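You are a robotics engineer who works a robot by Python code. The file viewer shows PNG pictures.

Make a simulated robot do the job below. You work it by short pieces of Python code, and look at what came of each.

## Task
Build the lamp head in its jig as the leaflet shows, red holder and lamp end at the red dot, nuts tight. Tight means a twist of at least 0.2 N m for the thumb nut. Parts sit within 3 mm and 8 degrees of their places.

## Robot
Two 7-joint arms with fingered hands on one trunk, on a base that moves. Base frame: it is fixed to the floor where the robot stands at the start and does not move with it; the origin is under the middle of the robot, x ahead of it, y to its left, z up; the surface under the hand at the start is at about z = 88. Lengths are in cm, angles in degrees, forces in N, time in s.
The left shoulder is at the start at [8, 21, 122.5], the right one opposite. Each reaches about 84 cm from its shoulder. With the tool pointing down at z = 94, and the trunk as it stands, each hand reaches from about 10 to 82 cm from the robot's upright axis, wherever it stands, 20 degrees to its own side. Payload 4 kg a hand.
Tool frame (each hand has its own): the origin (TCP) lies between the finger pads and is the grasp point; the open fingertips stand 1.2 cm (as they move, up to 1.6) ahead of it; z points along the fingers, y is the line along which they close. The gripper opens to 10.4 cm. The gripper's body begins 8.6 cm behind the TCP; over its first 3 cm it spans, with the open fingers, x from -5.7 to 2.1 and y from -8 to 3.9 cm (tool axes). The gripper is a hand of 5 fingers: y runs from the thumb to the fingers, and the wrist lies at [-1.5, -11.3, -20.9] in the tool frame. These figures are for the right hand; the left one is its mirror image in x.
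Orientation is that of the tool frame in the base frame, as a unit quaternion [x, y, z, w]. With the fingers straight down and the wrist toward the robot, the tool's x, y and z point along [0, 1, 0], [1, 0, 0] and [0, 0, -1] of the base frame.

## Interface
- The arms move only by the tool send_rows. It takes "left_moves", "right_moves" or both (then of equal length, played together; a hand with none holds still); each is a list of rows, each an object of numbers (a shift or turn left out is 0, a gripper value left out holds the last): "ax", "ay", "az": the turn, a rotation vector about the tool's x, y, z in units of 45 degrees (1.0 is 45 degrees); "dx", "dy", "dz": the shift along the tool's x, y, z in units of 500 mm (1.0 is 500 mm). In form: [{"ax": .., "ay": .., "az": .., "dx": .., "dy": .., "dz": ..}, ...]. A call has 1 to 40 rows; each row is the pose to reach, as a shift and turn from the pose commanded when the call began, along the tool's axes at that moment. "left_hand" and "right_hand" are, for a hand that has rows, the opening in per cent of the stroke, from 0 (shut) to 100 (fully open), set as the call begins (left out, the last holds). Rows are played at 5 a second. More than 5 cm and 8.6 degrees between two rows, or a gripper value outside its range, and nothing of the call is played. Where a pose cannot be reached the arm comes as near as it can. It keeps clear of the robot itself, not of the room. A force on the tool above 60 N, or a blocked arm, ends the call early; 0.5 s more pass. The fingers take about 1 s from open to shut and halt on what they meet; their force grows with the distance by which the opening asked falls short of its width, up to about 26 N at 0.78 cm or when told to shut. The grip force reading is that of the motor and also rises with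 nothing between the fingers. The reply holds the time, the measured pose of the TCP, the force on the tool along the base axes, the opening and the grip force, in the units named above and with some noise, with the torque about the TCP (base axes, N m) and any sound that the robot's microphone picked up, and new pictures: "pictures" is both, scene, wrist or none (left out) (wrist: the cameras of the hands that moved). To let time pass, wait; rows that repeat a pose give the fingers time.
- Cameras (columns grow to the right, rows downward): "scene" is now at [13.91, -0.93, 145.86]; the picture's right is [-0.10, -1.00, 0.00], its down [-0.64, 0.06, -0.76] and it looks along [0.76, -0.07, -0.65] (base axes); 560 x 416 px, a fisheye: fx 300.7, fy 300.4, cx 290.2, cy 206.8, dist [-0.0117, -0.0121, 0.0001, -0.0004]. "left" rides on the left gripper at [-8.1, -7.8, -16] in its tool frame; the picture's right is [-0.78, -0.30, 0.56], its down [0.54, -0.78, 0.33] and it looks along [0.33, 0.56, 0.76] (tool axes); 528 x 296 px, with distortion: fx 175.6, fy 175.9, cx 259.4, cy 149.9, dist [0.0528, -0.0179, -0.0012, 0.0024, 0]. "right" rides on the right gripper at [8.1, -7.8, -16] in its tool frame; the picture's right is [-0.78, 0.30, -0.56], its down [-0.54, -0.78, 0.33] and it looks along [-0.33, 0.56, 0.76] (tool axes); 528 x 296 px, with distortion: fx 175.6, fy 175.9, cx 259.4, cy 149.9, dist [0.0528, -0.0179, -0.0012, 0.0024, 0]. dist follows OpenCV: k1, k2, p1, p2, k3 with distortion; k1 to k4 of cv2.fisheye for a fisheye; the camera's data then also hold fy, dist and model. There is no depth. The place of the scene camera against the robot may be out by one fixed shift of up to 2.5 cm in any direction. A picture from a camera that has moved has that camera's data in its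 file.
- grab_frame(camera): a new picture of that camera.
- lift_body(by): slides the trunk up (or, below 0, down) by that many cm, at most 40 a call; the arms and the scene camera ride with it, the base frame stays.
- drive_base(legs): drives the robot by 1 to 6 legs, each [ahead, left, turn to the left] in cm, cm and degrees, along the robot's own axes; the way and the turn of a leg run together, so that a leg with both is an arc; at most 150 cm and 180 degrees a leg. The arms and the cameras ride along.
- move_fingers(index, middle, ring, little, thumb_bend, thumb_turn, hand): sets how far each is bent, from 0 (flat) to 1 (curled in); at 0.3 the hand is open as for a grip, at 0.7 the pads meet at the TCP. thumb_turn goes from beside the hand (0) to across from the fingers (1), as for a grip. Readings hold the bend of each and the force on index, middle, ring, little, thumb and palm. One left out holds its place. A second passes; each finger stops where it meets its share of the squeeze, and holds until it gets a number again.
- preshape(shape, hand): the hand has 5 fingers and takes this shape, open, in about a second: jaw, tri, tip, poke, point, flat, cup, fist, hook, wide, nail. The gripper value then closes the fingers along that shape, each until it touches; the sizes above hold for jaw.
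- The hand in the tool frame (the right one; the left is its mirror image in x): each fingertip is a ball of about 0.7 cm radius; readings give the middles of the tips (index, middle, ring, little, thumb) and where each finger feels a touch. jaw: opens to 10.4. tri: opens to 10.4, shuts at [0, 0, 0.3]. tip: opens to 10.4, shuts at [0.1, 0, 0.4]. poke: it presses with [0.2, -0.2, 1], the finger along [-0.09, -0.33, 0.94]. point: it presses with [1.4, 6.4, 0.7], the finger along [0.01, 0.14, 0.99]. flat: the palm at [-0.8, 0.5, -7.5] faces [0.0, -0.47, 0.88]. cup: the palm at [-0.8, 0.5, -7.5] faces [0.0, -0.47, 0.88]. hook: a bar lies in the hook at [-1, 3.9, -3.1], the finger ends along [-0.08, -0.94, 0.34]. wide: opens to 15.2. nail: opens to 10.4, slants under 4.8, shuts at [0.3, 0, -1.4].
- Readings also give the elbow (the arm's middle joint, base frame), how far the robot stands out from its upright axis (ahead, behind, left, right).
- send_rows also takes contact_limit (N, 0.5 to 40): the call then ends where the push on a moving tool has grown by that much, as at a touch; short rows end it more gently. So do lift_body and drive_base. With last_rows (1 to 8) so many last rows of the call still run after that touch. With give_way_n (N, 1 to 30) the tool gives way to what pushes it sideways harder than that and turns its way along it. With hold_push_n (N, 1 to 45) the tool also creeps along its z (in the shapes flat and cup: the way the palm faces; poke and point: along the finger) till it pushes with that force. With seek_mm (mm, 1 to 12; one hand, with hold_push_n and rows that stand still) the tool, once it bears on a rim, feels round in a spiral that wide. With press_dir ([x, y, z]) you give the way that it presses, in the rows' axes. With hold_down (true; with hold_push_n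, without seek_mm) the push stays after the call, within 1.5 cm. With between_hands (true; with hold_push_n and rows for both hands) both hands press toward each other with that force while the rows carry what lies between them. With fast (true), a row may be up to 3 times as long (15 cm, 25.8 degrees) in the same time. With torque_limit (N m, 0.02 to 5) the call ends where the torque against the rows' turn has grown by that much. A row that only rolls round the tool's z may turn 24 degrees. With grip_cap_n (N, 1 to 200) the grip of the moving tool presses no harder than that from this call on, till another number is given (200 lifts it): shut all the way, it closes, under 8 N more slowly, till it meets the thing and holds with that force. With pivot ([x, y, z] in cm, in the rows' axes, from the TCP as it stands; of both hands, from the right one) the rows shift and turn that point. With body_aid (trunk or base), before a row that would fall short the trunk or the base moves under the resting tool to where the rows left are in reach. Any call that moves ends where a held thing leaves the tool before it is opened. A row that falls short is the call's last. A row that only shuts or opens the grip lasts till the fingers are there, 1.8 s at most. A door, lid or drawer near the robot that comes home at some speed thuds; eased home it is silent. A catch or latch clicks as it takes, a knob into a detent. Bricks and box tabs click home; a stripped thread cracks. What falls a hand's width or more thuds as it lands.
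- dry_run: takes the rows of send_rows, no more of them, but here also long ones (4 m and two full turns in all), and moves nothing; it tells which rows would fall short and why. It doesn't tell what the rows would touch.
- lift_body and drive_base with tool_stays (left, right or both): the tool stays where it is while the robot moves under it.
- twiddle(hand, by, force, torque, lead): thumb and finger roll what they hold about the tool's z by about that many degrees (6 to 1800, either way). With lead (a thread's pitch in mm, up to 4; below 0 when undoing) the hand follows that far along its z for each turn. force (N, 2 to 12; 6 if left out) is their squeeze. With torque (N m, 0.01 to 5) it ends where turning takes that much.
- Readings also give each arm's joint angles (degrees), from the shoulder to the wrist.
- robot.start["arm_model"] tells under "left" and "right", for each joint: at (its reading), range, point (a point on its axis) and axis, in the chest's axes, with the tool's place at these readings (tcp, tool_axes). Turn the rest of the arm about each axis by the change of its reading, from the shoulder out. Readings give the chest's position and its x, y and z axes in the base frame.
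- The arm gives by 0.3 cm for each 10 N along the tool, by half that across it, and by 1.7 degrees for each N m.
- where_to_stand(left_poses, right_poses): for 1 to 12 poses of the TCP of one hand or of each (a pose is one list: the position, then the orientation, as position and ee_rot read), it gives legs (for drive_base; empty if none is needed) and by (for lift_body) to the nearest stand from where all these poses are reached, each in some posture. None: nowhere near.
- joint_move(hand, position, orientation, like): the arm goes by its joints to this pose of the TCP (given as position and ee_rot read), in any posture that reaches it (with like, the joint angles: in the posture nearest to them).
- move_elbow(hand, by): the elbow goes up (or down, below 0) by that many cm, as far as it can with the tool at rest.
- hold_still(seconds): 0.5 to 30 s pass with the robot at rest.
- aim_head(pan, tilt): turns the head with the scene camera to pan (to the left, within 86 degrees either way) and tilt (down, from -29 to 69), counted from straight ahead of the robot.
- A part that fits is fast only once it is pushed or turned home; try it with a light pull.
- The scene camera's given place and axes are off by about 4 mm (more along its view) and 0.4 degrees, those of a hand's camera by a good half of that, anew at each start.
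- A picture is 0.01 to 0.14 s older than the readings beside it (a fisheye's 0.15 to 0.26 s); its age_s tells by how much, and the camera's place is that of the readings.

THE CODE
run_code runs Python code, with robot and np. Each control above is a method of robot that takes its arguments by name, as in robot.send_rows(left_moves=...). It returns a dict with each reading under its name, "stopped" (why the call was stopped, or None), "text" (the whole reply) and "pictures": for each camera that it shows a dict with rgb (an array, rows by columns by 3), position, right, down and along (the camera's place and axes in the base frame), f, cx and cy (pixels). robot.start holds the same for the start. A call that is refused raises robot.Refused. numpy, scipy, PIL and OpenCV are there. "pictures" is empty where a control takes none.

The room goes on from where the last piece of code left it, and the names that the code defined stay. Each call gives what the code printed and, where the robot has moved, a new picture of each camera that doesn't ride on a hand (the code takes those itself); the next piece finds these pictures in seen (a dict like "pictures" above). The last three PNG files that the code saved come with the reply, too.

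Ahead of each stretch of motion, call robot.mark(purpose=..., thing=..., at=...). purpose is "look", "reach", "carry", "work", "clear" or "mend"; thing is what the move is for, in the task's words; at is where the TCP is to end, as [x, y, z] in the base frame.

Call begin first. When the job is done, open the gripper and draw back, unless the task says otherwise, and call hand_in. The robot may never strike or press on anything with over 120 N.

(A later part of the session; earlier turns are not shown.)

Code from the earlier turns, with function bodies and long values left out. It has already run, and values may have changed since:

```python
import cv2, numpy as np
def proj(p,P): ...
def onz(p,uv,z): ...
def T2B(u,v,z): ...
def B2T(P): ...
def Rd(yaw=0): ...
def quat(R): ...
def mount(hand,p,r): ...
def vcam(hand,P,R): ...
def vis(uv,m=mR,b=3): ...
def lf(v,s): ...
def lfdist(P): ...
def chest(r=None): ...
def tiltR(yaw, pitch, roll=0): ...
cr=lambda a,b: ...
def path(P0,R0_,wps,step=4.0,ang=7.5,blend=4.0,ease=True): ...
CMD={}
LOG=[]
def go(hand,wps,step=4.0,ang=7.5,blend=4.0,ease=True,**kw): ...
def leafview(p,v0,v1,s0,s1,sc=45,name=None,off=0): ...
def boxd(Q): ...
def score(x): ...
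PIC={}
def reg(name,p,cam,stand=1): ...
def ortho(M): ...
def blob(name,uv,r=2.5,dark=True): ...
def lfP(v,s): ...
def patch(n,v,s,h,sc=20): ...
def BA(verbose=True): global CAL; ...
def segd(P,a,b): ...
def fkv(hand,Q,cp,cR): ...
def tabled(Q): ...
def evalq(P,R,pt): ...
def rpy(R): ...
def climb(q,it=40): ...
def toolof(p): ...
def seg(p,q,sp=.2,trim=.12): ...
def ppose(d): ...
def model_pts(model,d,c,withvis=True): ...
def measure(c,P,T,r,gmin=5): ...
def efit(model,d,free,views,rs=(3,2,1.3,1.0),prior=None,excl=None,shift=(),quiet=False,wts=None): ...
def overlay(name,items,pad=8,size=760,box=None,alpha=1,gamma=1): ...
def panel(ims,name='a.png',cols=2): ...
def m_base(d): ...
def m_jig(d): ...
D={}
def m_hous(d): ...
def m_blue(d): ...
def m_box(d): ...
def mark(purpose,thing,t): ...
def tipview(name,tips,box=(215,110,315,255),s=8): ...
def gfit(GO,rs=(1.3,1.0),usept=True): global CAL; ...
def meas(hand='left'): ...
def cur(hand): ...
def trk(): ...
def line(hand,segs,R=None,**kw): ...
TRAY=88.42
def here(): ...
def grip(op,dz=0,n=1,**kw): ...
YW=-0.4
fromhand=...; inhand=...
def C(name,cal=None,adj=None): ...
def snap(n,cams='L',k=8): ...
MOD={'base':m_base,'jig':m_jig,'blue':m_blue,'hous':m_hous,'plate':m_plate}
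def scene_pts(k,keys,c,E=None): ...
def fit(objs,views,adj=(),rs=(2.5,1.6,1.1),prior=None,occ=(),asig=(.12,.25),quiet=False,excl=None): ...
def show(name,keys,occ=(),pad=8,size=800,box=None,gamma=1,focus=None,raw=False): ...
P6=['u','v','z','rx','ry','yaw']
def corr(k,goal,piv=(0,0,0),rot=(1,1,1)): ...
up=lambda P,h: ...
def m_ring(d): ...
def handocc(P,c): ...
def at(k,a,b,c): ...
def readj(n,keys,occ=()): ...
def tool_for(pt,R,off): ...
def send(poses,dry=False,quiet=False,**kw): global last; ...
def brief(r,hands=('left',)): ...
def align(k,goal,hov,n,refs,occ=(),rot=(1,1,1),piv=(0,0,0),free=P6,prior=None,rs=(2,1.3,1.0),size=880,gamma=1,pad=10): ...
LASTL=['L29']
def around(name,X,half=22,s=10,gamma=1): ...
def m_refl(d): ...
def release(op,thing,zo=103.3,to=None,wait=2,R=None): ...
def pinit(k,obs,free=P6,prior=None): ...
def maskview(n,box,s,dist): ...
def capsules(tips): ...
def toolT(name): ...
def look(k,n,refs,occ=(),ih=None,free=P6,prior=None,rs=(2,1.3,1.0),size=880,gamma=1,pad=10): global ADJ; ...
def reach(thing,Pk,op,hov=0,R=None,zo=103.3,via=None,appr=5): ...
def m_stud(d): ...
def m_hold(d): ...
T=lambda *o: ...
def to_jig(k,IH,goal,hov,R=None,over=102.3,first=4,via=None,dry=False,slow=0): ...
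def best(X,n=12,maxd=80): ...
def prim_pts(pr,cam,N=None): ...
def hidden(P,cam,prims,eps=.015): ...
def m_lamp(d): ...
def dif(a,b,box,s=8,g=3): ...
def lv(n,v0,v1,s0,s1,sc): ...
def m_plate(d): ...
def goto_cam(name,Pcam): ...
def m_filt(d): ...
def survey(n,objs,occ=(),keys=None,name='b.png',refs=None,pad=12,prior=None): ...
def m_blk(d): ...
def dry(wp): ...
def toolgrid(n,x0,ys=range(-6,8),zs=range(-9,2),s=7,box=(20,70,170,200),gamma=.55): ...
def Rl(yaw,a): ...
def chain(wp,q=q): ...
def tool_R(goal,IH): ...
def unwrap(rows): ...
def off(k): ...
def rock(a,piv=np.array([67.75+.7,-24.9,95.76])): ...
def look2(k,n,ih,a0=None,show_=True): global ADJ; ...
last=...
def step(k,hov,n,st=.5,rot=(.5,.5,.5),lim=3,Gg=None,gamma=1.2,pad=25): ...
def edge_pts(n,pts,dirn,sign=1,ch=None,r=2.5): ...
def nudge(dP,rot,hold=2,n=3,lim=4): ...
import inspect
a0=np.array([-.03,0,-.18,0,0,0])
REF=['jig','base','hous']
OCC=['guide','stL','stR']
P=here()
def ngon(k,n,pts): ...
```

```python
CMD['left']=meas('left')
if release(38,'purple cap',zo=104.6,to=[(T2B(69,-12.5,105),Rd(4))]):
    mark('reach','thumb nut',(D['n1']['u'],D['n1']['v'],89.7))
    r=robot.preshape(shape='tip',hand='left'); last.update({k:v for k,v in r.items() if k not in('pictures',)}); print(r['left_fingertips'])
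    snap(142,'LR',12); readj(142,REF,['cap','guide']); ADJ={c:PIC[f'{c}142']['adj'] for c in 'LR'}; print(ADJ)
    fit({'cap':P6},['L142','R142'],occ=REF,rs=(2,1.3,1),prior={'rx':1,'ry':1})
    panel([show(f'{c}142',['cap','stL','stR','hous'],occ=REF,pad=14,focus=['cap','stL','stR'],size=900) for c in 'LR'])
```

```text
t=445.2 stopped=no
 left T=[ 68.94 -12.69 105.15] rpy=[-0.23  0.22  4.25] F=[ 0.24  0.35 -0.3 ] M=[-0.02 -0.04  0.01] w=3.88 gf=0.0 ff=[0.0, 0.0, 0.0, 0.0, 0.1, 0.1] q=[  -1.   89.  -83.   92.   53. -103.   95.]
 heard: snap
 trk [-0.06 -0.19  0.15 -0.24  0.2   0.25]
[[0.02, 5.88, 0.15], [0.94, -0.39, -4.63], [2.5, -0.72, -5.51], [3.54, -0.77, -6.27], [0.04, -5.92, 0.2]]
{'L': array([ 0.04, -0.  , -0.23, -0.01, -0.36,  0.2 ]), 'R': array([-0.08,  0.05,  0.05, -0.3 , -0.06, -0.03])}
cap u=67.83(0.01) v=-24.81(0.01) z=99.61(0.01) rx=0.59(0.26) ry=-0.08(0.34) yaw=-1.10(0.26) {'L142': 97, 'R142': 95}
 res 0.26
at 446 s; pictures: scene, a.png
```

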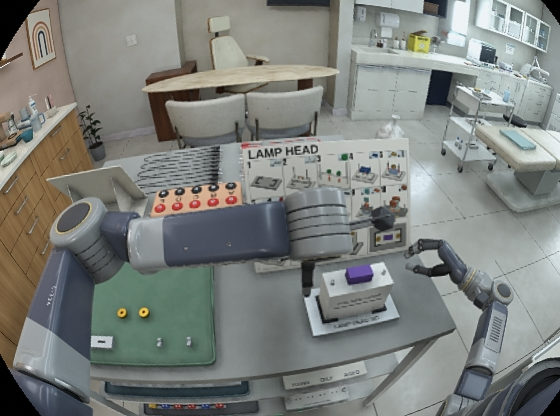

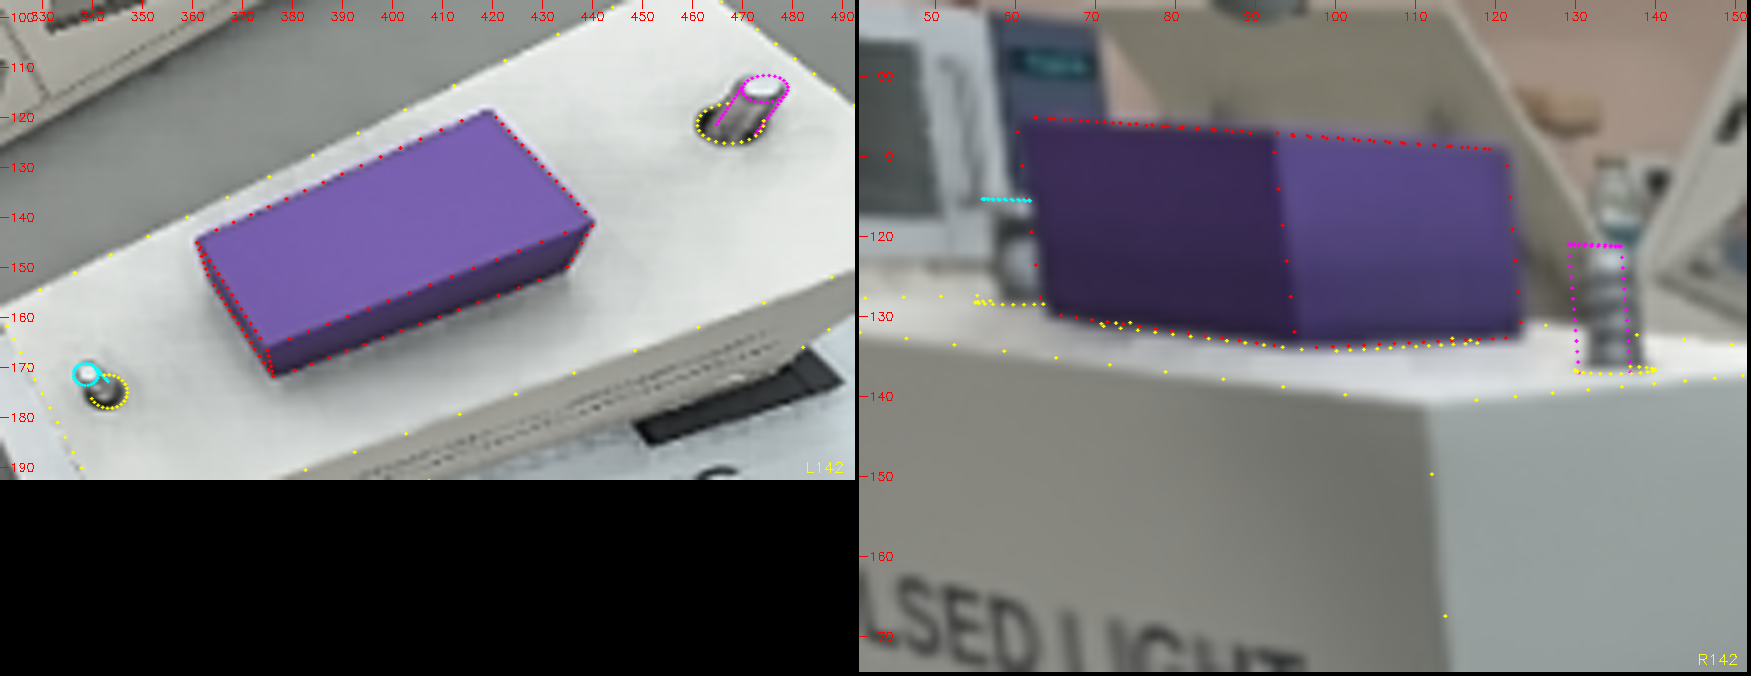

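```python
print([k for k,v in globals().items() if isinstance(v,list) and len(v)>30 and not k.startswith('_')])
print([k for k in last.keys()])
print(r['text'])
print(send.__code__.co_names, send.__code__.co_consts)
snap(143,'S',6)
panel([around('R142',(67.7,-25,96),half=100,s=4),around('R135',(67.7,-25,96),half=100,s=4),around('L142',(67.7,-25,97),half=110,s=4),around('S143',(67.7,-25,95),half=60,s=7)])
```

```text
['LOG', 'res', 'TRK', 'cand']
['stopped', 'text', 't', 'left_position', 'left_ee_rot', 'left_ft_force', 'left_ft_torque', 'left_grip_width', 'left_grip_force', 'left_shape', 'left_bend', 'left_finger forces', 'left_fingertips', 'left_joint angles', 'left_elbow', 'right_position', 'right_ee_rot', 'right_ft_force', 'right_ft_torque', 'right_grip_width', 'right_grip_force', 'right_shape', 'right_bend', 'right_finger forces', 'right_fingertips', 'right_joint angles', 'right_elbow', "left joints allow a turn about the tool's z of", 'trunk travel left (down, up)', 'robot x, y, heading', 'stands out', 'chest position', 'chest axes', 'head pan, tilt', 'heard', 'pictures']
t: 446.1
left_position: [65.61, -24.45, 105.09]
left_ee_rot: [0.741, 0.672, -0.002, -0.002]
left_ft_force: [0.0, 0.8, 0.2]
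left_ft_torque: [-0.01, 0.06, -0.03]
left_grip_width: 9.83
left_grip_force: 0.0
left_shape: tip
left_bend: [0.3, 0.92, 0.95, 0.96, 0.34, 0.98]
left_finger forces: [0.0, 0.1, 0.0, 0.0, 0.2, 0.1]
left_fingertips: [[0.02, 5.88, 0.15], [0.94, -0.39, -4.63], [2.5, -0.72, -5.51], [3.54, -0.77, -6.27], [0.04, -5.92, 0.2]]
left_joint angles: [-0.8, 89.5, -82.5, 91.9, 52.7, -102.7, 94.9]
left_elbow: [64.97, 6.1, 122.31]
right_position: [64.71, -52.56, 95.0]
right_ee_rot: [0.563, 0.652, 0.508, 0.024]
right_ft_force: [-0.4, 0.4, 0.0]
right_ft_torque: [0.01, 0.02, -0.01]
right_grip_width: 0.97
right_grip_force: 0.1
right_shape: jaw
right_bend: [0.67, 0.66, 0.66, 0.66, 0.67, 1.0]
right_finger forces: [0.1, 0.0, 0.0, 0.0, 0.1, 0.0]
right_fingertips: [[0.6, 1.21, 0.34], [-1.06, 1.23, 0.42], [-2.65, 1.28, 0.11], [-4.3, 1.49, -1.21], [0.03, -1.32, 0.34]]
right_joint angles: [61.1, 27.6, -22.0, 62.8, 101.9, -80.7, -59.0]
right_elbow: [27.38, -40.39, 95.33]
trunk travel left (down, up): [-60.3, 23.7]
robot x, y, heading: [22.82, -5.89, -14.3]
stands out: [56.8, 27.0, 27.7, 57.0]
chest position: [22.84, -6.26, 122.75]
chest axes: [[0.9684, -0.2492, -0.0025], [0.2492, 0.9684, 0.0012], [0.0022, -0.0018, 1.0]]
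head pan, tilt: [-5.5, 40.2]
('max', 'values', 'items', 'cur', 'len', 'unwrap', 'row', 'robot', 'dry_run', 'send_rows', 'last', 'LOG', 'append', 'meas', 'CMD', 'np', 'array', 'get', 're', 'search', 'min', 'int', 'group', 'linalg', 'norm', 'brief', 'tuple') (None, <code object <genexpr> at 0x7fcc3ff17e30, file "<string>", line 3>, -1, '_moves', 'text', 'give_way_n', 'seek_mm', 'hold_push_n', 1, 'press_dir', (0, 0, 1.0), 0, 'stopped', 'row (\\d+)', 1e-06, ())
at 446 s; pictures: a.png
```

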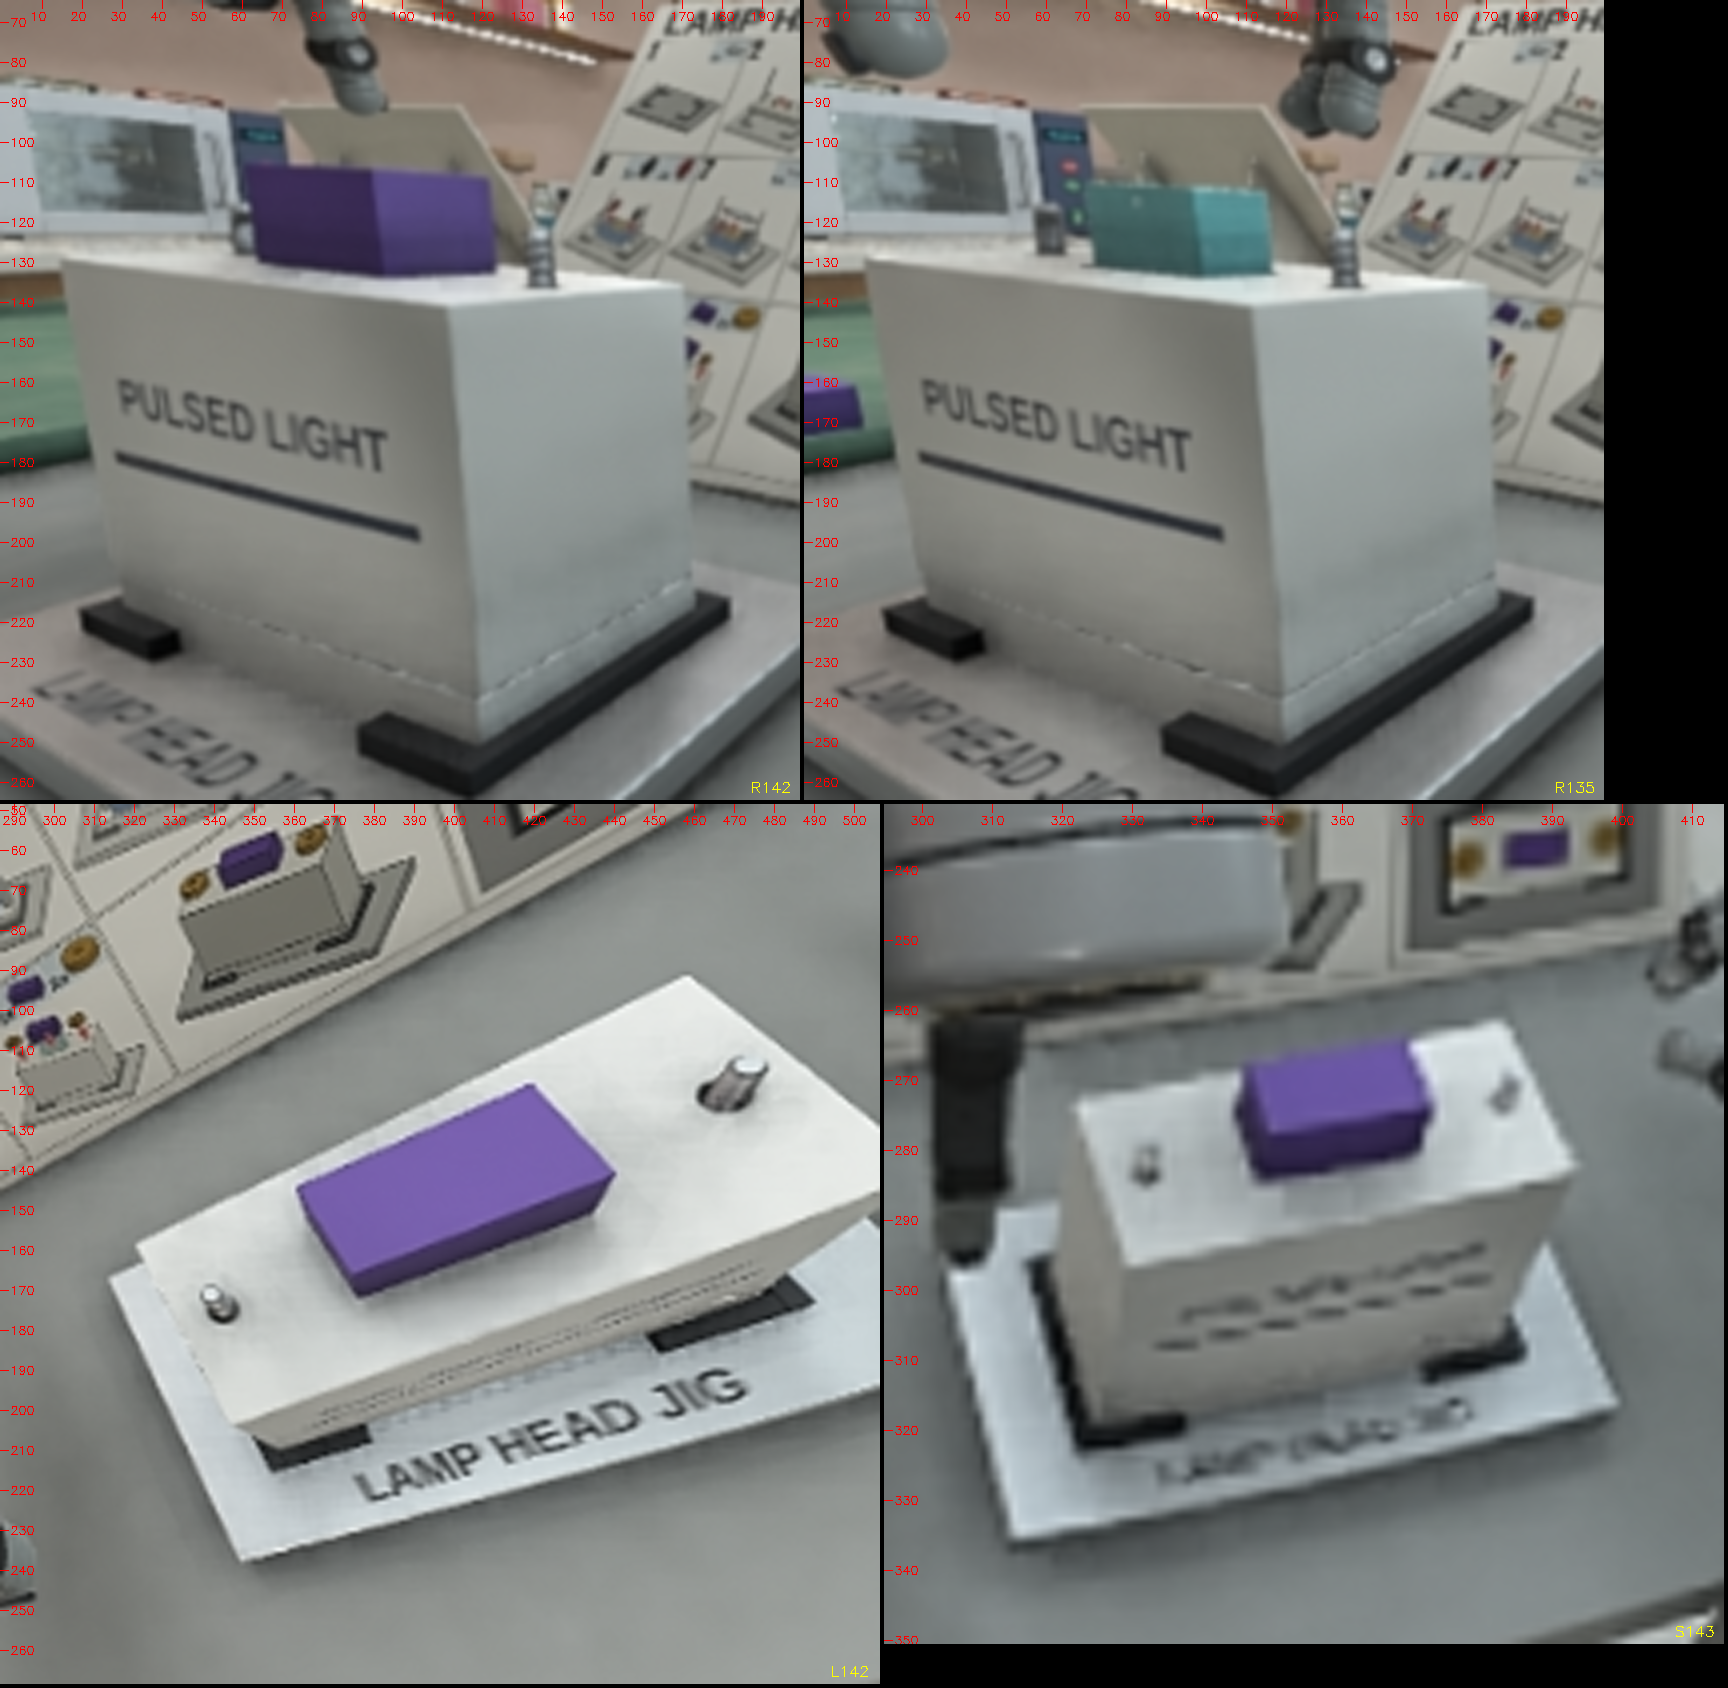

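```python
print(len(LOG), type(LOG[-1]))
for e in LOG:
    rr=e if isinstance(e,dict) else [x for x in e if isinstance(x,dict)][0] if not isinstance(e,str) else {'text':e}
    if 'heard' in rr.get('text',''):
        import re
        print(rr.get('t'), re.findall(r'heard.*',rr['text']), rr.get('left_position'), rr.get('stopped'))
e=LOG[-1]; print(e['text'][-600:] if isinstance(e,dict) else e)
```

```text
155 <class 'dict'>
end: [0.67, 0.66, 0.66, 0.66, 0.67, 1.0]
right_finger forces: [0.1, 0.0, 0.0, 0.0, 0.1, 0.0]
right_fingertips: [[0.6, 1.21, 0.34], [-1.06, 1.23, 0.42], [-2.65, 1.28, 0.11], [-4.3, 1.49, -1.21], [0.03, -1.32, 0.34]]
right_joint angles: [61.1, 27.6, -22.0, 62.8, 101.9, -80.7, -59.0]
right_elbow: [27.38, -40.39, 95.33]
trunk travel left (down, up): [-60.3, 23.7]
robot x, y, heading: [22.82, -5.89, -14.3]
stands out: [56.8, 27.0, 27.7, 57.0]
chest position: [22.84, -6.26, 122.75]
chest axes: [[0.9684, -0.2492, -0.0025], [0.2492, 0.9684, 0.0012], [0.0022, -0.0018, 1.0]]
head pan, tilt: [-5.5, 40.2]
at 446 s; pictures: none, as the robot has not moved
```

```python
for e in LOG:
    if e.get('heard'): print(e.get('t'), e['heard'], B2T(np.array(e['left_position'])).round(1), e.get('stopped'))
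print(LOG[-1].keys()); print(LOG[-1]['text'][:500])
```

```text
446.1 snap [ 68.8 -12.9 105.1] None
dict_keys(['stopped', 'text', 't', 'left_position', 'left_ee_rot', 'left_ft_force', 'left_ft_torque', 'left_grip_width', 'left_grip_force', 'left_shape', 'left_bend', 'left_finger forces', 'left_fingertips', 'left_joint angles', 'left_elbow', 'right_position', 'right_ee_rot', 'right_ft_force', 'right_ft_torque', 'right_grip_width', 'right_grip_force', 'right_shape', 'right_bend', 'right_finger forces', 'right_fingertips', 'right_joint angles', 'right_elbow', "left joints allow a turn about the tool's z of", 'trunk travel left (down, up)', 'robot x, y, heading', 'stands out', 'chest position', 'chest axes', 'head pan, tilt', 'heard', 'pictures'])
t: 446.1
left_position: [65.61, -24.45, 105.09]
left_ee_rot: [0.741, 0.672, -0.002, -0.002]
left_ft_force: [0.0, 0.8, 0.2]
left_ft_torque: [-0.01, 0.06, -0.03]
left_grip_width: 9.83
left_grip_force: 0.0
left_shape: tip
left_bend: [0.3, 0.92, 0.95, 0.96, 0.34, 0.98]
left_finger forces: [0.0, 0.1, 0.0, 0.0, 0.2, 0.1]
left_fingertips: [[0.02, 5.88, 0.15], [0.94, -0.39, -4.63], [2.5, -0.72, -5.51], [3.54, -0.77, -6.27], [0.04, -5.92, 0.2]]
left_joint angles: [-0.8, 89.5, -82.5, 91.9, 52.7, -102.7, 9
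at 446 s; pictures: none, as the robot has not moved
```

```python
def m_top(d): return [('rod',0,0,-1.25,-.1,d['r']),('circ',0,0,0,d['r2'])]
for k,s in (('tL','stL'),('tR','stR')): MOD[k]=m_top; D[k]=dict(u=D[s]['u'],v=D[s]['v'],z=100.92,yaw=0,rx=0,ry=0,r=.27,r2=.2)
readj(135,REF,['guide'])
fit({'tR':['u','v','z','r','r2']},['L142','R142','L135','R135','L141','R141','L139'],rs=(1.5,1.2,1),occ=['cap'])
D['tL'].update(r=D['tR']['r'],r2=D['tR']['r2'],z=D['tR']['z'])
fit({'tL':['u','v']},['L142','R135'],rs=(1.5,1.2,1))
panel([show(n,['tR'],pad=8,size=450) for n in ['L142','R142','L135','L141']]+[show(n,['tL'],pad=8,size=450) for n in ['L142','R135']]+[show(n,['tR'],pad=8,size=450,raw=True) for n in ['L142','R142']],cols=4)
```

```text
tR u=67.79(0.01) v=-30.40(0.01) z=100.95(0.01) r=0.30(0.01) r2=0.16(0.01) {'L142': 43, 'R142': 26, 'L135': 43, 'R135': 26, 'L141': 41, 'R141': 25, 'L139': 37}
 res 0.19
tL u=67.88(0.02) v=-19.43(0.01) {'L142': 43, 'R135': 35}
 res 0.21
at 446 s; pictures: a.png
```

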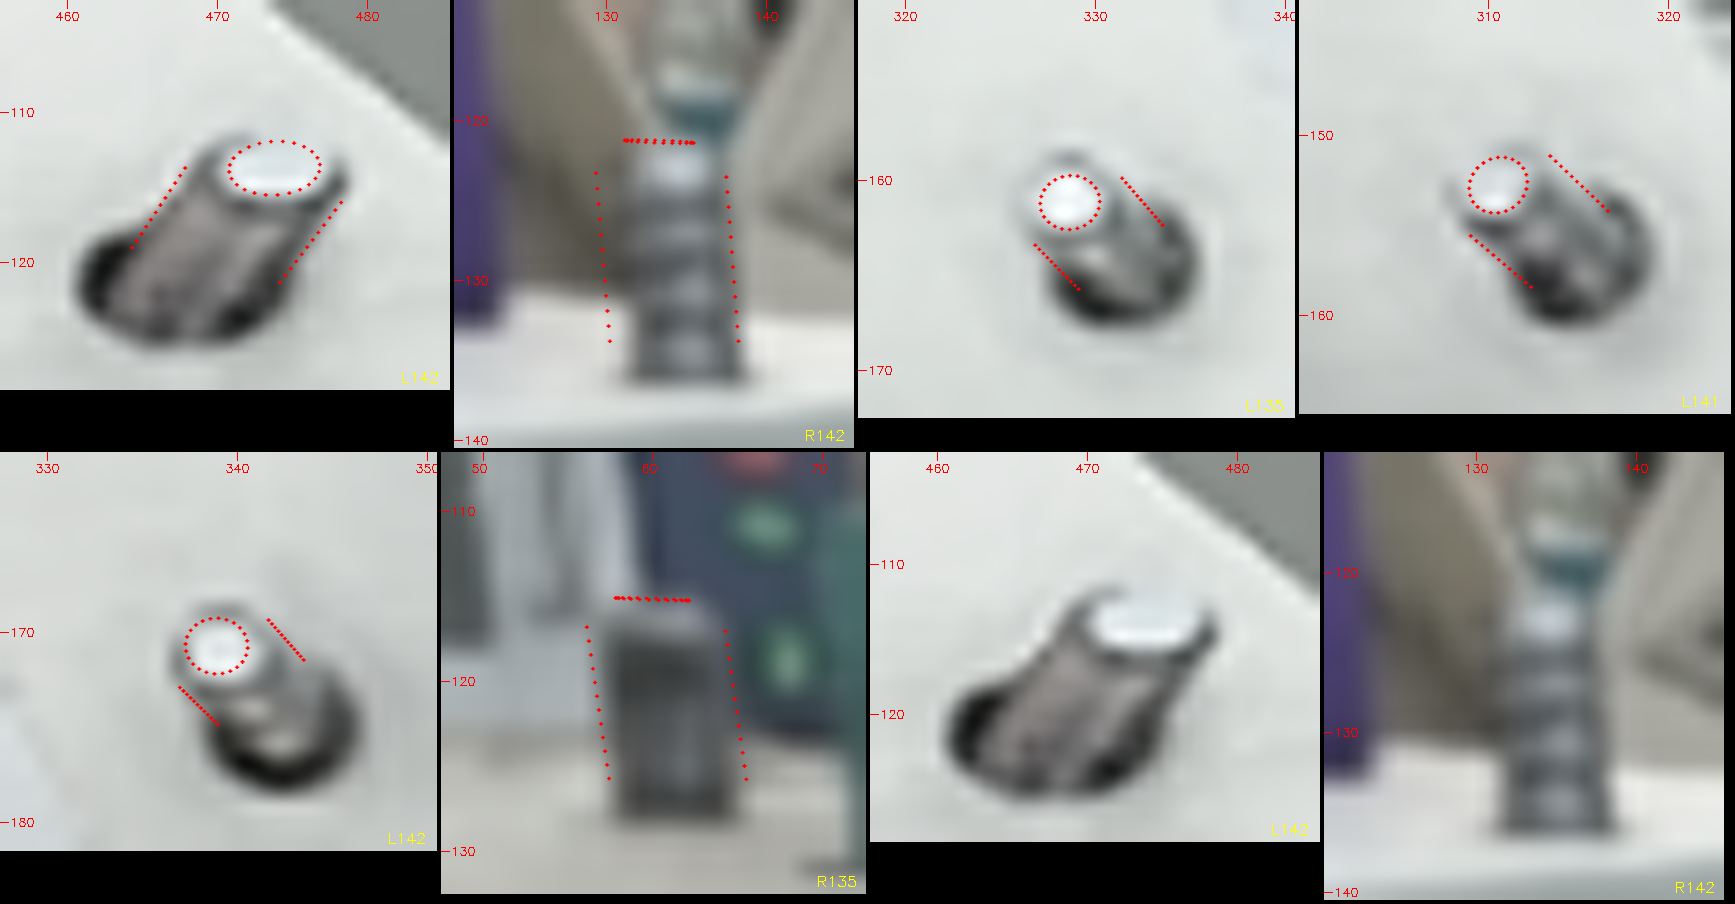

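```python
from scipy.ndimage import map_coordinates
bs=best((67.8,-30.4,100.3),6); print(bs)
ims=[]
for _,n,_,_ in bs:
    c=C(n); o=np.array([67.75,-30.4,0]); w=c['position']-o; w[2]=0; w/=np.linalg.norm(w); s=np.array([-w[1],w[0],0])
    zs=np.arange(101.3,98.6,-.004); xs=np.arange(-.5,.5,.004)
    Z,X=np.meshgrid(zs,xs,indexing='ij'); Q=o+X[...,None]*s+np.sqrt(np.clip(.25**2-X**2,0,9))[...,None]*w*1+Z[...,None]*np.array([0,0,1])
    uv=proj(c,Q.reshape(-1,3)).reshape(*Z.shape,2); im=cv2.remap(np.float32(c['rgb']),np.float32(uv[...,0]),np.float32(uv[...,1]),cv2.INTER_CUBIC)
    ims.append(np.clip(im,0,255).astype(np.uint8)); g=im[(zs<100.7)&(zs>99.5)][:,110:140].mean((1,2)); g-=np.polyval(np.polyfit(np.arange(len(g)),g,3),np.arange(len(g)))
    F=np.abs(np.fft.rfft(g*np.hanning(len(g)),8192)); f=np.fft.rfftfreq(8192,.004); print(n,'period',1/f[np.argmax(F*(f>2))])
panel(ims,cols=6)
```

```text
[(np.float64(21.0), 'L25', array([182., 108.]), array([ 60.4, -36.3, 101.5])), (np.float64(19.8), 'L23', array([210., 112.]), array([ 60.6, -36.1, 102.8])), (np.float64(19.0), 'L24', array([207., 110.]), array([ 60.2, -36.4, 102.7])), (np.float64(17.8), 'L17', array([220., 117.]), array([ 60.2, -34.5, 106. ])), (np.float64(16.8), 'L8', array([214., 124.]), array([ 60. , -35.7, 105.9])), (np.float64(16.4), 'L16', array([232., 124.]), array([ 60.2, -34.4, 107.1]))]
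L25 period 0.09666076696165192
L23 period 0.10082461538461539
L24 period 0.10469009584664536
L17 period 0.37664367816091954
L8 period 0.4964848484848485
L16 period 0.2580157480314961
at 446 s; pictures: a.png
```

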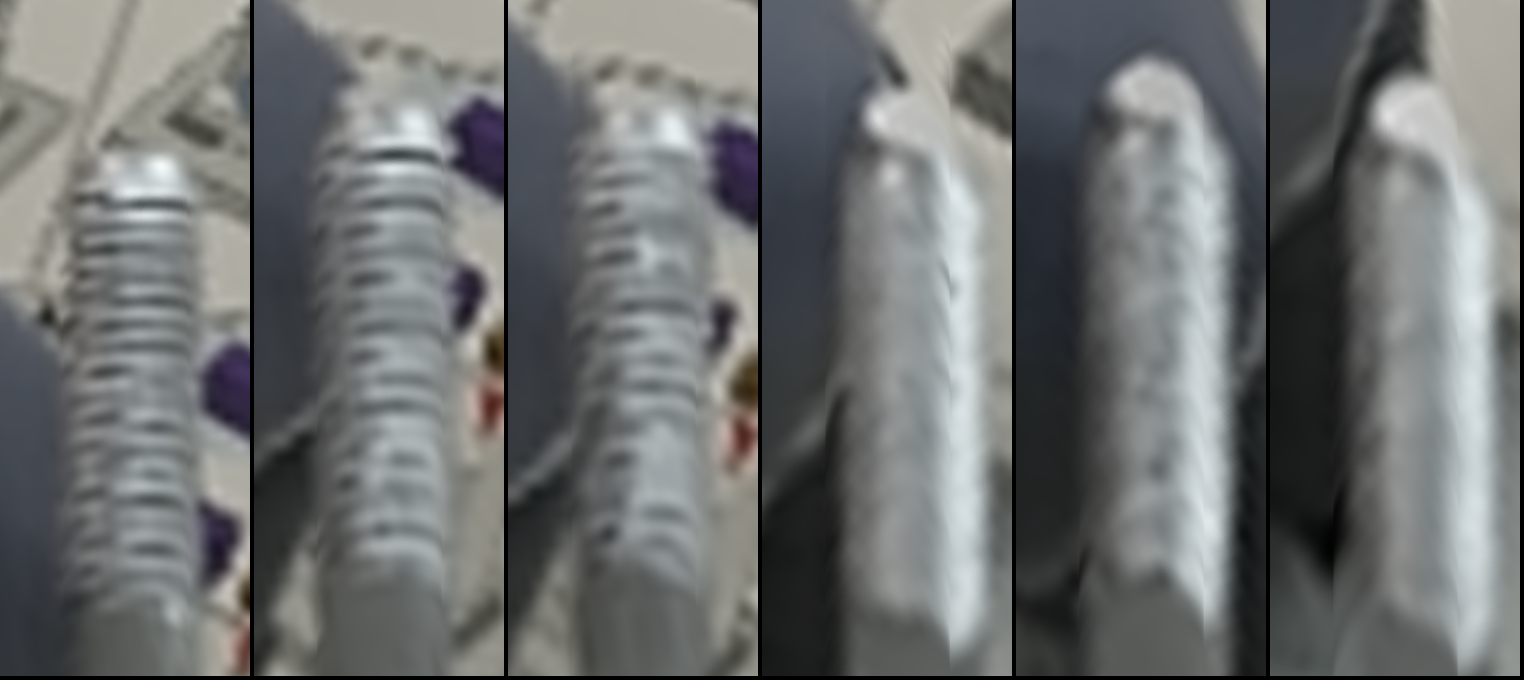

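```python
CMD['left']=meas('left')
d=D['n1']; YN=13.8; Pg=np.array([d['u'],d['v'],89.65])
mark('reach','thumb nut',Pg)
wp=[(T2B(71,8,101),Rd(YN)),(T2B(*up(Pg,6)),Rd(YN)),(T2B(*up(Pg,2.2)),Rd(YN))]
pp=path(*cur('left'),wp,blend=3); t=send({'left':pp},dry=True); print(t)
if 'short' not in t:
    send({'left':pp},left_hand=37); trk(); snap(144,'L',8); PIC['L144']['adj']=a0.copy()
    print(last['left_fingertips'])
    D['n1_tray']=dict(D['n1'])
    fit({'n1':['u','v']},['L144'],rs=(3,2,1.3))
    panel([show('L144',['n1'],pad=40,size=800)])
```

```text
every row is in reach
left fingertips at the last pose, as now bent (base frame): [[80.9, 10.3, 91.5], [74.5, 10.7, 96.3], [74.1, 12.3, 97.2], [73.9, 13.4, 97.9], [69.1, 9.4, 91.5]]
t=449.8 stopped=no
 left T=[72.29 22.68 91.7 ] rpy=[-0.19 -0.12 13.4 ] F=[-0.82  0.06 -1.  ] M=[-0.01  0.02 -0.01] w=3.85 gf=0.0 ff=[0.0, 0.0, 0.1, 0.0, 0.0, 0.1] q=[  71.   76. -104.  114.   36.  -69.   73.]
 trk [ 0.04  0.17 -0.15 -0.16 -0.16 -0.4 ]
[[-0.1, 2.65, 0.37], [0.92, -0.44, -4.63], [2.5, -0.72, -5.51], [3.54, -0.77, -6.27], [0.05, -2.71, 0.3]]
n1 u=72.28(0.01) v=22.57(0.01) {'L144': 81}
 res 0.16
at 450 s; pictures: scene, a.png
```

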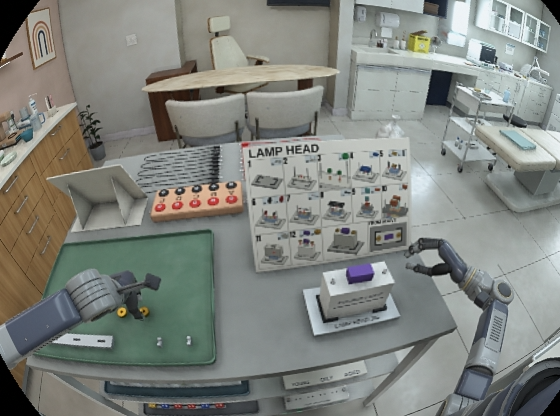

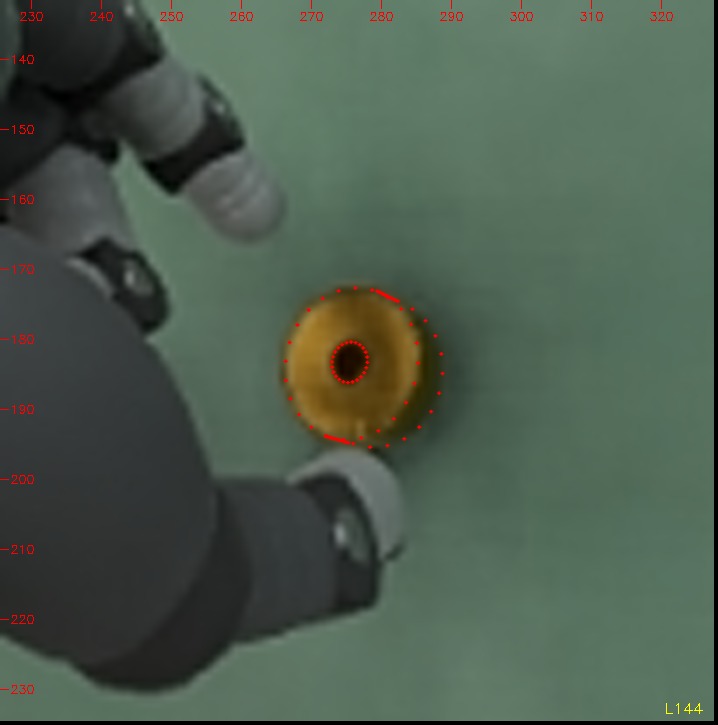

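```python
d=D['n1']; P=here(); Pm=B2T(meas('left')[0]); e=np.array([d['u'],d['v']])-Pm[:2]+[.04,-.03]
Pg=np.array([P[0]+e[0],P[1]+e[1],89.55])
line('left',[(up(Pg,.55),.6),(Pg,.1)],contact_limit=2)
snap(145,'L',8); PIC['L145']['adj']=a0.copy()
fit({'n1':['u','v']},['L145'],rs=(3,2,1.3)); print(inhand(D['n1'],'L145')[0], last['left_fingertips'])
panel([show('L145',['n1'],pad=30,size=800)])
```

```text
t=452.4 stopped=stopped in row 9 (left hand): the force on the tool changed by as much
 left T=[72.47 22.59 89.66] rpy=[-0.27 -0.17 13.45] F=[ 0.71 -0.59  1.  ] M=[ 0.01 -0.02 -0.01] w=3.89 gf=0.0 ff=[0.6, 0.0, 0.1, 0.0, 0.1, 0.1] q=[  70.   74. -108.  112.   32.  -67.   74.]
 left_touch: [[-0.31, 2.93, 1.2], -, -, -, -]
 trk [ 0.19  0.22  0.   -0.22 -0.23 -0.35]
n1 u=72.32(0.01) v=22.72(0.01) {'L145': 77}
 res 0.16
[ 0.21 -0.03  1.39] [[0.0, 2.62, 0.39], [0.92, -0.44, -4.63], [2.5, -0.72, -5.51], [3.54, -0.77, -6.27], [0.05, -2.71, 0.3]]
at 452 s; pictures: scene, a.png
```

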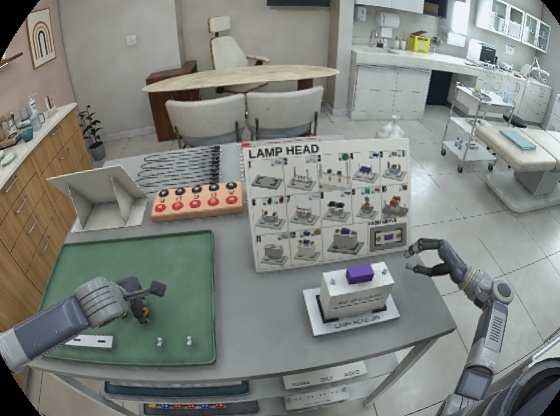

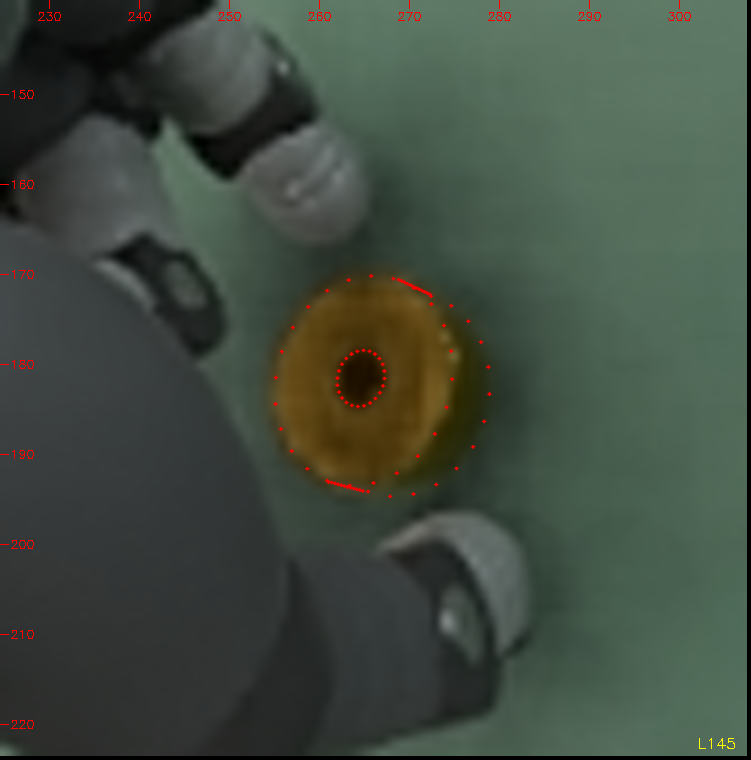

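```python
def tipview(n,k,pad=25,size=800,gamma=.7):
    c=C(n); P,Rt=toolT(n); tp=PIC[n]['hand'][2]; X=[P+Rt@tp[i] for i in (0,4)]; uv=proj(c,np.array(X)); u0,v0=(uv.min(0)-pad).astype(int); u1,v1=(uv.max(0)+pad).astype(int)
    im=show(n,[k],box=(u0,v0,u1,v1),size=size,gamma=gamma); s=im.shape[1]//(u1-u0)
    for x in X:
        w=x-c['position']; w/=np.linalg.norm(w); a=np.cross(w,[0,0,1]); a/=np.linalg.norm(a); b=np.cross(w,a); th=np.linspace(0,6.283,30)
        for p in proj(c,x+.75*(np.cos(th)[:,None]*a+np.sin(th)[:,None]*b)): cv2.circle(im,(int((p[0]-u0+.5)*s),int((p[1]-v0+.5)*s)),1,(0,255,255),-1)
    return im
panel([tipview('L145','n1'),tipview('L144','n1')])
```

```text
at 452 s; pictures: a.png
```

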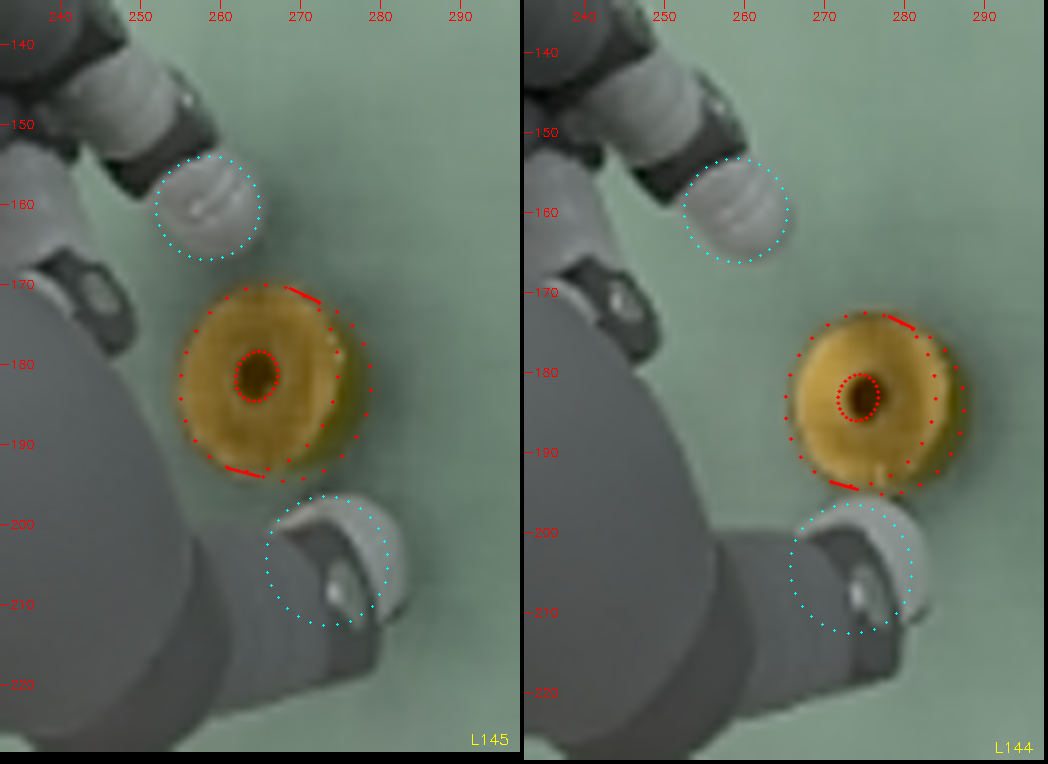

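```python
print(toolT('L145')[0], B2T(meas('left')[0]), here())
P,Rr=cur('left'); P1=P+Rr@np.array([.16,-.04,-.07])
send({'left':[(P1,Rr)]*2}); trk()
grip(10,n=5,grip_cap_n=6)
snap(146,'L',8); PIC['L146']['adj']=a0.copy(); LASTL[0]='L146'
fit({'n1':['u','v']},['L146'],rs=(3,2,1.3)); print(inhand(D['n1'],'L146')[0], last['left_fingertips'])
panel([tipview('L146','n1')])
```

```text
[72.39 22.53 89.81] [72.47 22.59 89.66] [72.28 22.37 89.66]
t=453.1 stopped=no
 left T=[72.26 22.7  89.69] rpy=[-0.2  -0.08 13.39] F=[ 0.82 -0.06 -0.2 ] M=[0.03 0.02 0.  ] w=3.89 gf=0.1 ff=[0.1, 0.0, 0.1, 0.0, 0.1, 0.0] q=[  71.   74. -108.  112.   32.  -66.   74.]
 trk [ 0.06  0.18 -0.03 -0.18 -0.12 -0.41]
t=454.9 stopped=no
 left T=[72.28 22.68 89.7 ] rpy=[-0.2  -0.07 13.39] F=[-0.39 -0.68  0.2 ] M=[-0.02 -0.   -0.04] w=1.88 gf=6.7 ff=[5.9, 0.0, 0.0, 0.0, 6.0, 0.1] q=[  71.   74. -108.  112.   32.  -66.   74.]
 left_mean force: [-0.04, 0.06, -0.05] | left_touch: [[-0.15, 1.17, 0.35], -, -, -, [0.01, -1.25, 0.33]]
 tips [[-0.01, 1.59, 0.41], [0.86, -0.31, -5.85], [2.54, -0.6, -6.37], [3.75, -0.57, -7.01], [0.02, -1.83, 0.28]]
n1 u=72.31(0.02) v=22.58(0.02) {'L146': 55}
 res 0.09
[-0.07  0.1   1.43] [[-0.01, 1.59, 0.41], [0.86, -0.31, -5.85], [2.54, -0.6, -6.37], [3.75, -0.57, -7.01], [0.02, -1.83, 0.28]]
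at 455 s; pictures: scene, a.png
```

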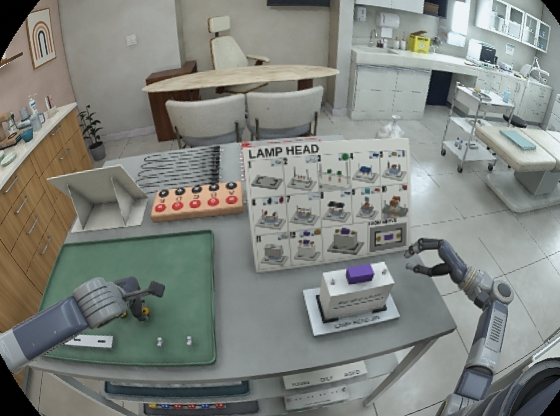

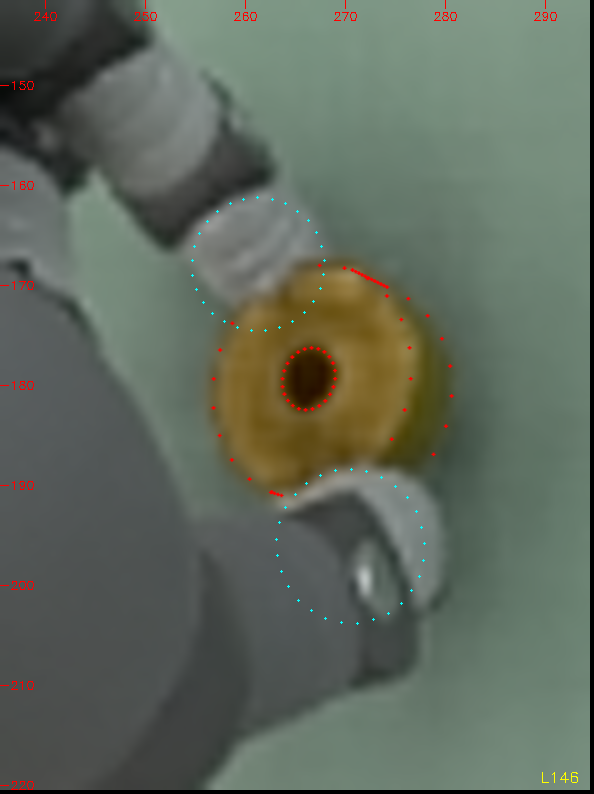

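```python
ih=inhand(D['n1'],'L146')
mark('carry','thumb nut',(67.88,-19.43,102.2))
line('left',[(up(here(),.6),.3),(up(here(),2.2),.8)])
snap(147,'L',8); PIC['L147']['adj']=a0.copy(); LASTL[0]='L147'; D['n1']=fromhand(D['n1'],ih,'L147')
fit({'n1':['u','v','z','rx','ry']},['L147'],rs=(3,2,1.3),prior={'z':.05,'rx':4,'ry':4}); print(inhand(D['n1'],'L147')[0], last['left_fingertips'])
panel([tipview('L146','n1'),tipview('L147','n1')])
```

```text
t=456.2 stopped=no
 left T=[72.28 22.58 91.91] rpy=[-0.16 -0.12 13.32] F=[ 0.02 -0.71  0.5 ] M=[ 0.03 -0.   -0.01] w=2.0 gf=5.6 ff=[5.4, 0.0, 0.0, 0.0, 5.4, 0.0] q=[  71.   76. -104.  114.   36.  -69.   73.]
 left_touch: [[-0.12, 1.09, 0.36], -, -, -, [0.07, -1.26, 0.29]]
 trk [ 0.07  0.06 -0.02 -0.13 -0.16 -0.48]
n1 u=72.28(0.04) v=22.52(0.04) z=90.67(0.06) rx=3.10(1.77) ry=0.60(2.37) {'L147': 64}
 res 0.13
[-0.02  0.08  1.39] [[-0.01, 1.59, 0.41], [0.86, -0.24, -5.93], [2.53, -0.52, -6.52], [3.75, -0.51, -6.97], [0.02, -1.83, 0.28]]
at 456 s; pictures: scene, a.png
```

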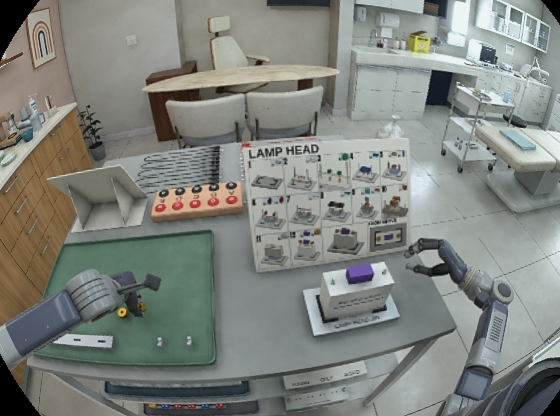

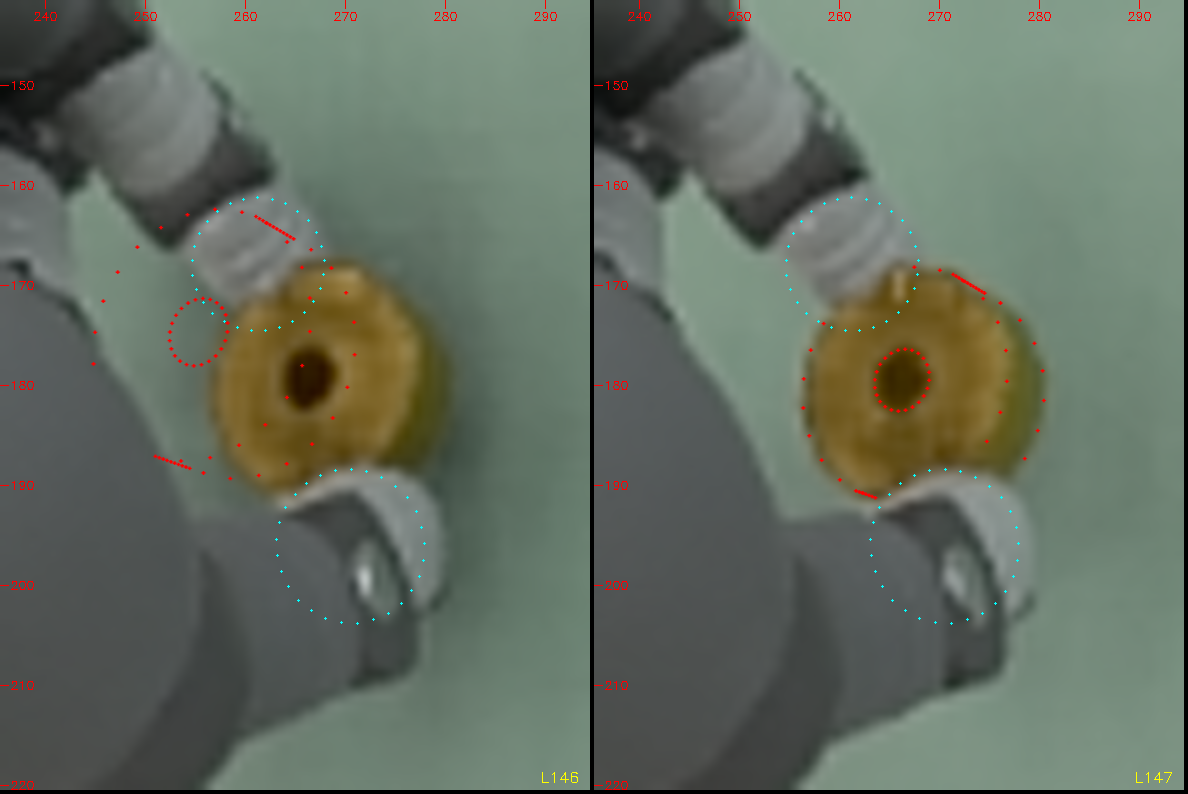

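```python
IH=(np.array([-.02,.03,1.3]),ih[1]); 
G=dict(u=D['tL']['u'],v=D['tL']['v'],z=100.93,yaw=0); goal=np.array([G['u'],G['v'],G['z']])
OCC=['cap','tL','tR']
CMD['left']=meas('left')
Ph=tool_for(up(goal,.75),Rd(YW),IH[0]); P=here(); Rc=cur('left')[1]
wp=[(T2B(*up(P,3)),Rc),(T2B(70,-2,104.6),Rd(YW)),(T2B(Ph[0],Ph[1],104.6),Rd(YW)),(T2B(*up(Ph,1.0)),Rd(YW))]
pp=path(*cur('left'),wp,step=3.3,blend=2.5)[:-1]+[(T2B(*up(Ph,h)),Rd(YW)) for h in(.6,.2,0)]
t=send({'left':pp},dry=True); print(t)
if 'short' not in t:
    send({'left':pp}); trk()
    look('n1',148,REF,OCC,ih=IH,free=['u','v','z','rx','ry'],rs=(3,2,1.3,1),pad=22,prior={'rx':2,'ry':2},gamma=.8); off('n1')
```

```text
every row is in reach
left fingertips at the last pose, as now bent (base frame): [[65.3, -31.1, 102.4], [63.7, -30.0, 108.7], [63.7, -28.3, 109.3], [63.9, -27.2, 109.8], [62.0, -30.6, 102.5]]
t=460.9 stopped=no
 left T=[ 68.14 -19.46 102.77] rpy=[ 0.21 -0.01 -0.1 ] F=[-0.26 -0.25  0.2 ] M=[-0.03  0.02  0.01] w=1.97 gf=5.5 ff=[5.2, 0.0, 0.0, 0.0, 5.3, 0.0] q=[-12.  88. -86.  81.  51. -98.  93.]
 left_touch: [[-0.09, 1.21, 0.36], -, -, -, [-0.01, -1.29, 0.32]]
 trk [ 0.29 -0.05 -0.21  0.21 -0.01  0.3 ]
 pred [ 68.13 -19.47 101.76   0.62   0.26 -13.46]
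n1 u=68.09(0.02) v=-19.65(0.02) z=101.94(0.02) rx=0.86(1.04) ry=0.35(1.22) {'L148': 64, 'R148': 35}
 res 0.11
 off [  0.2   -0.23   1.01   0.86   0.35 -13.46]
at 461 s; pictures: scene, a.png
```

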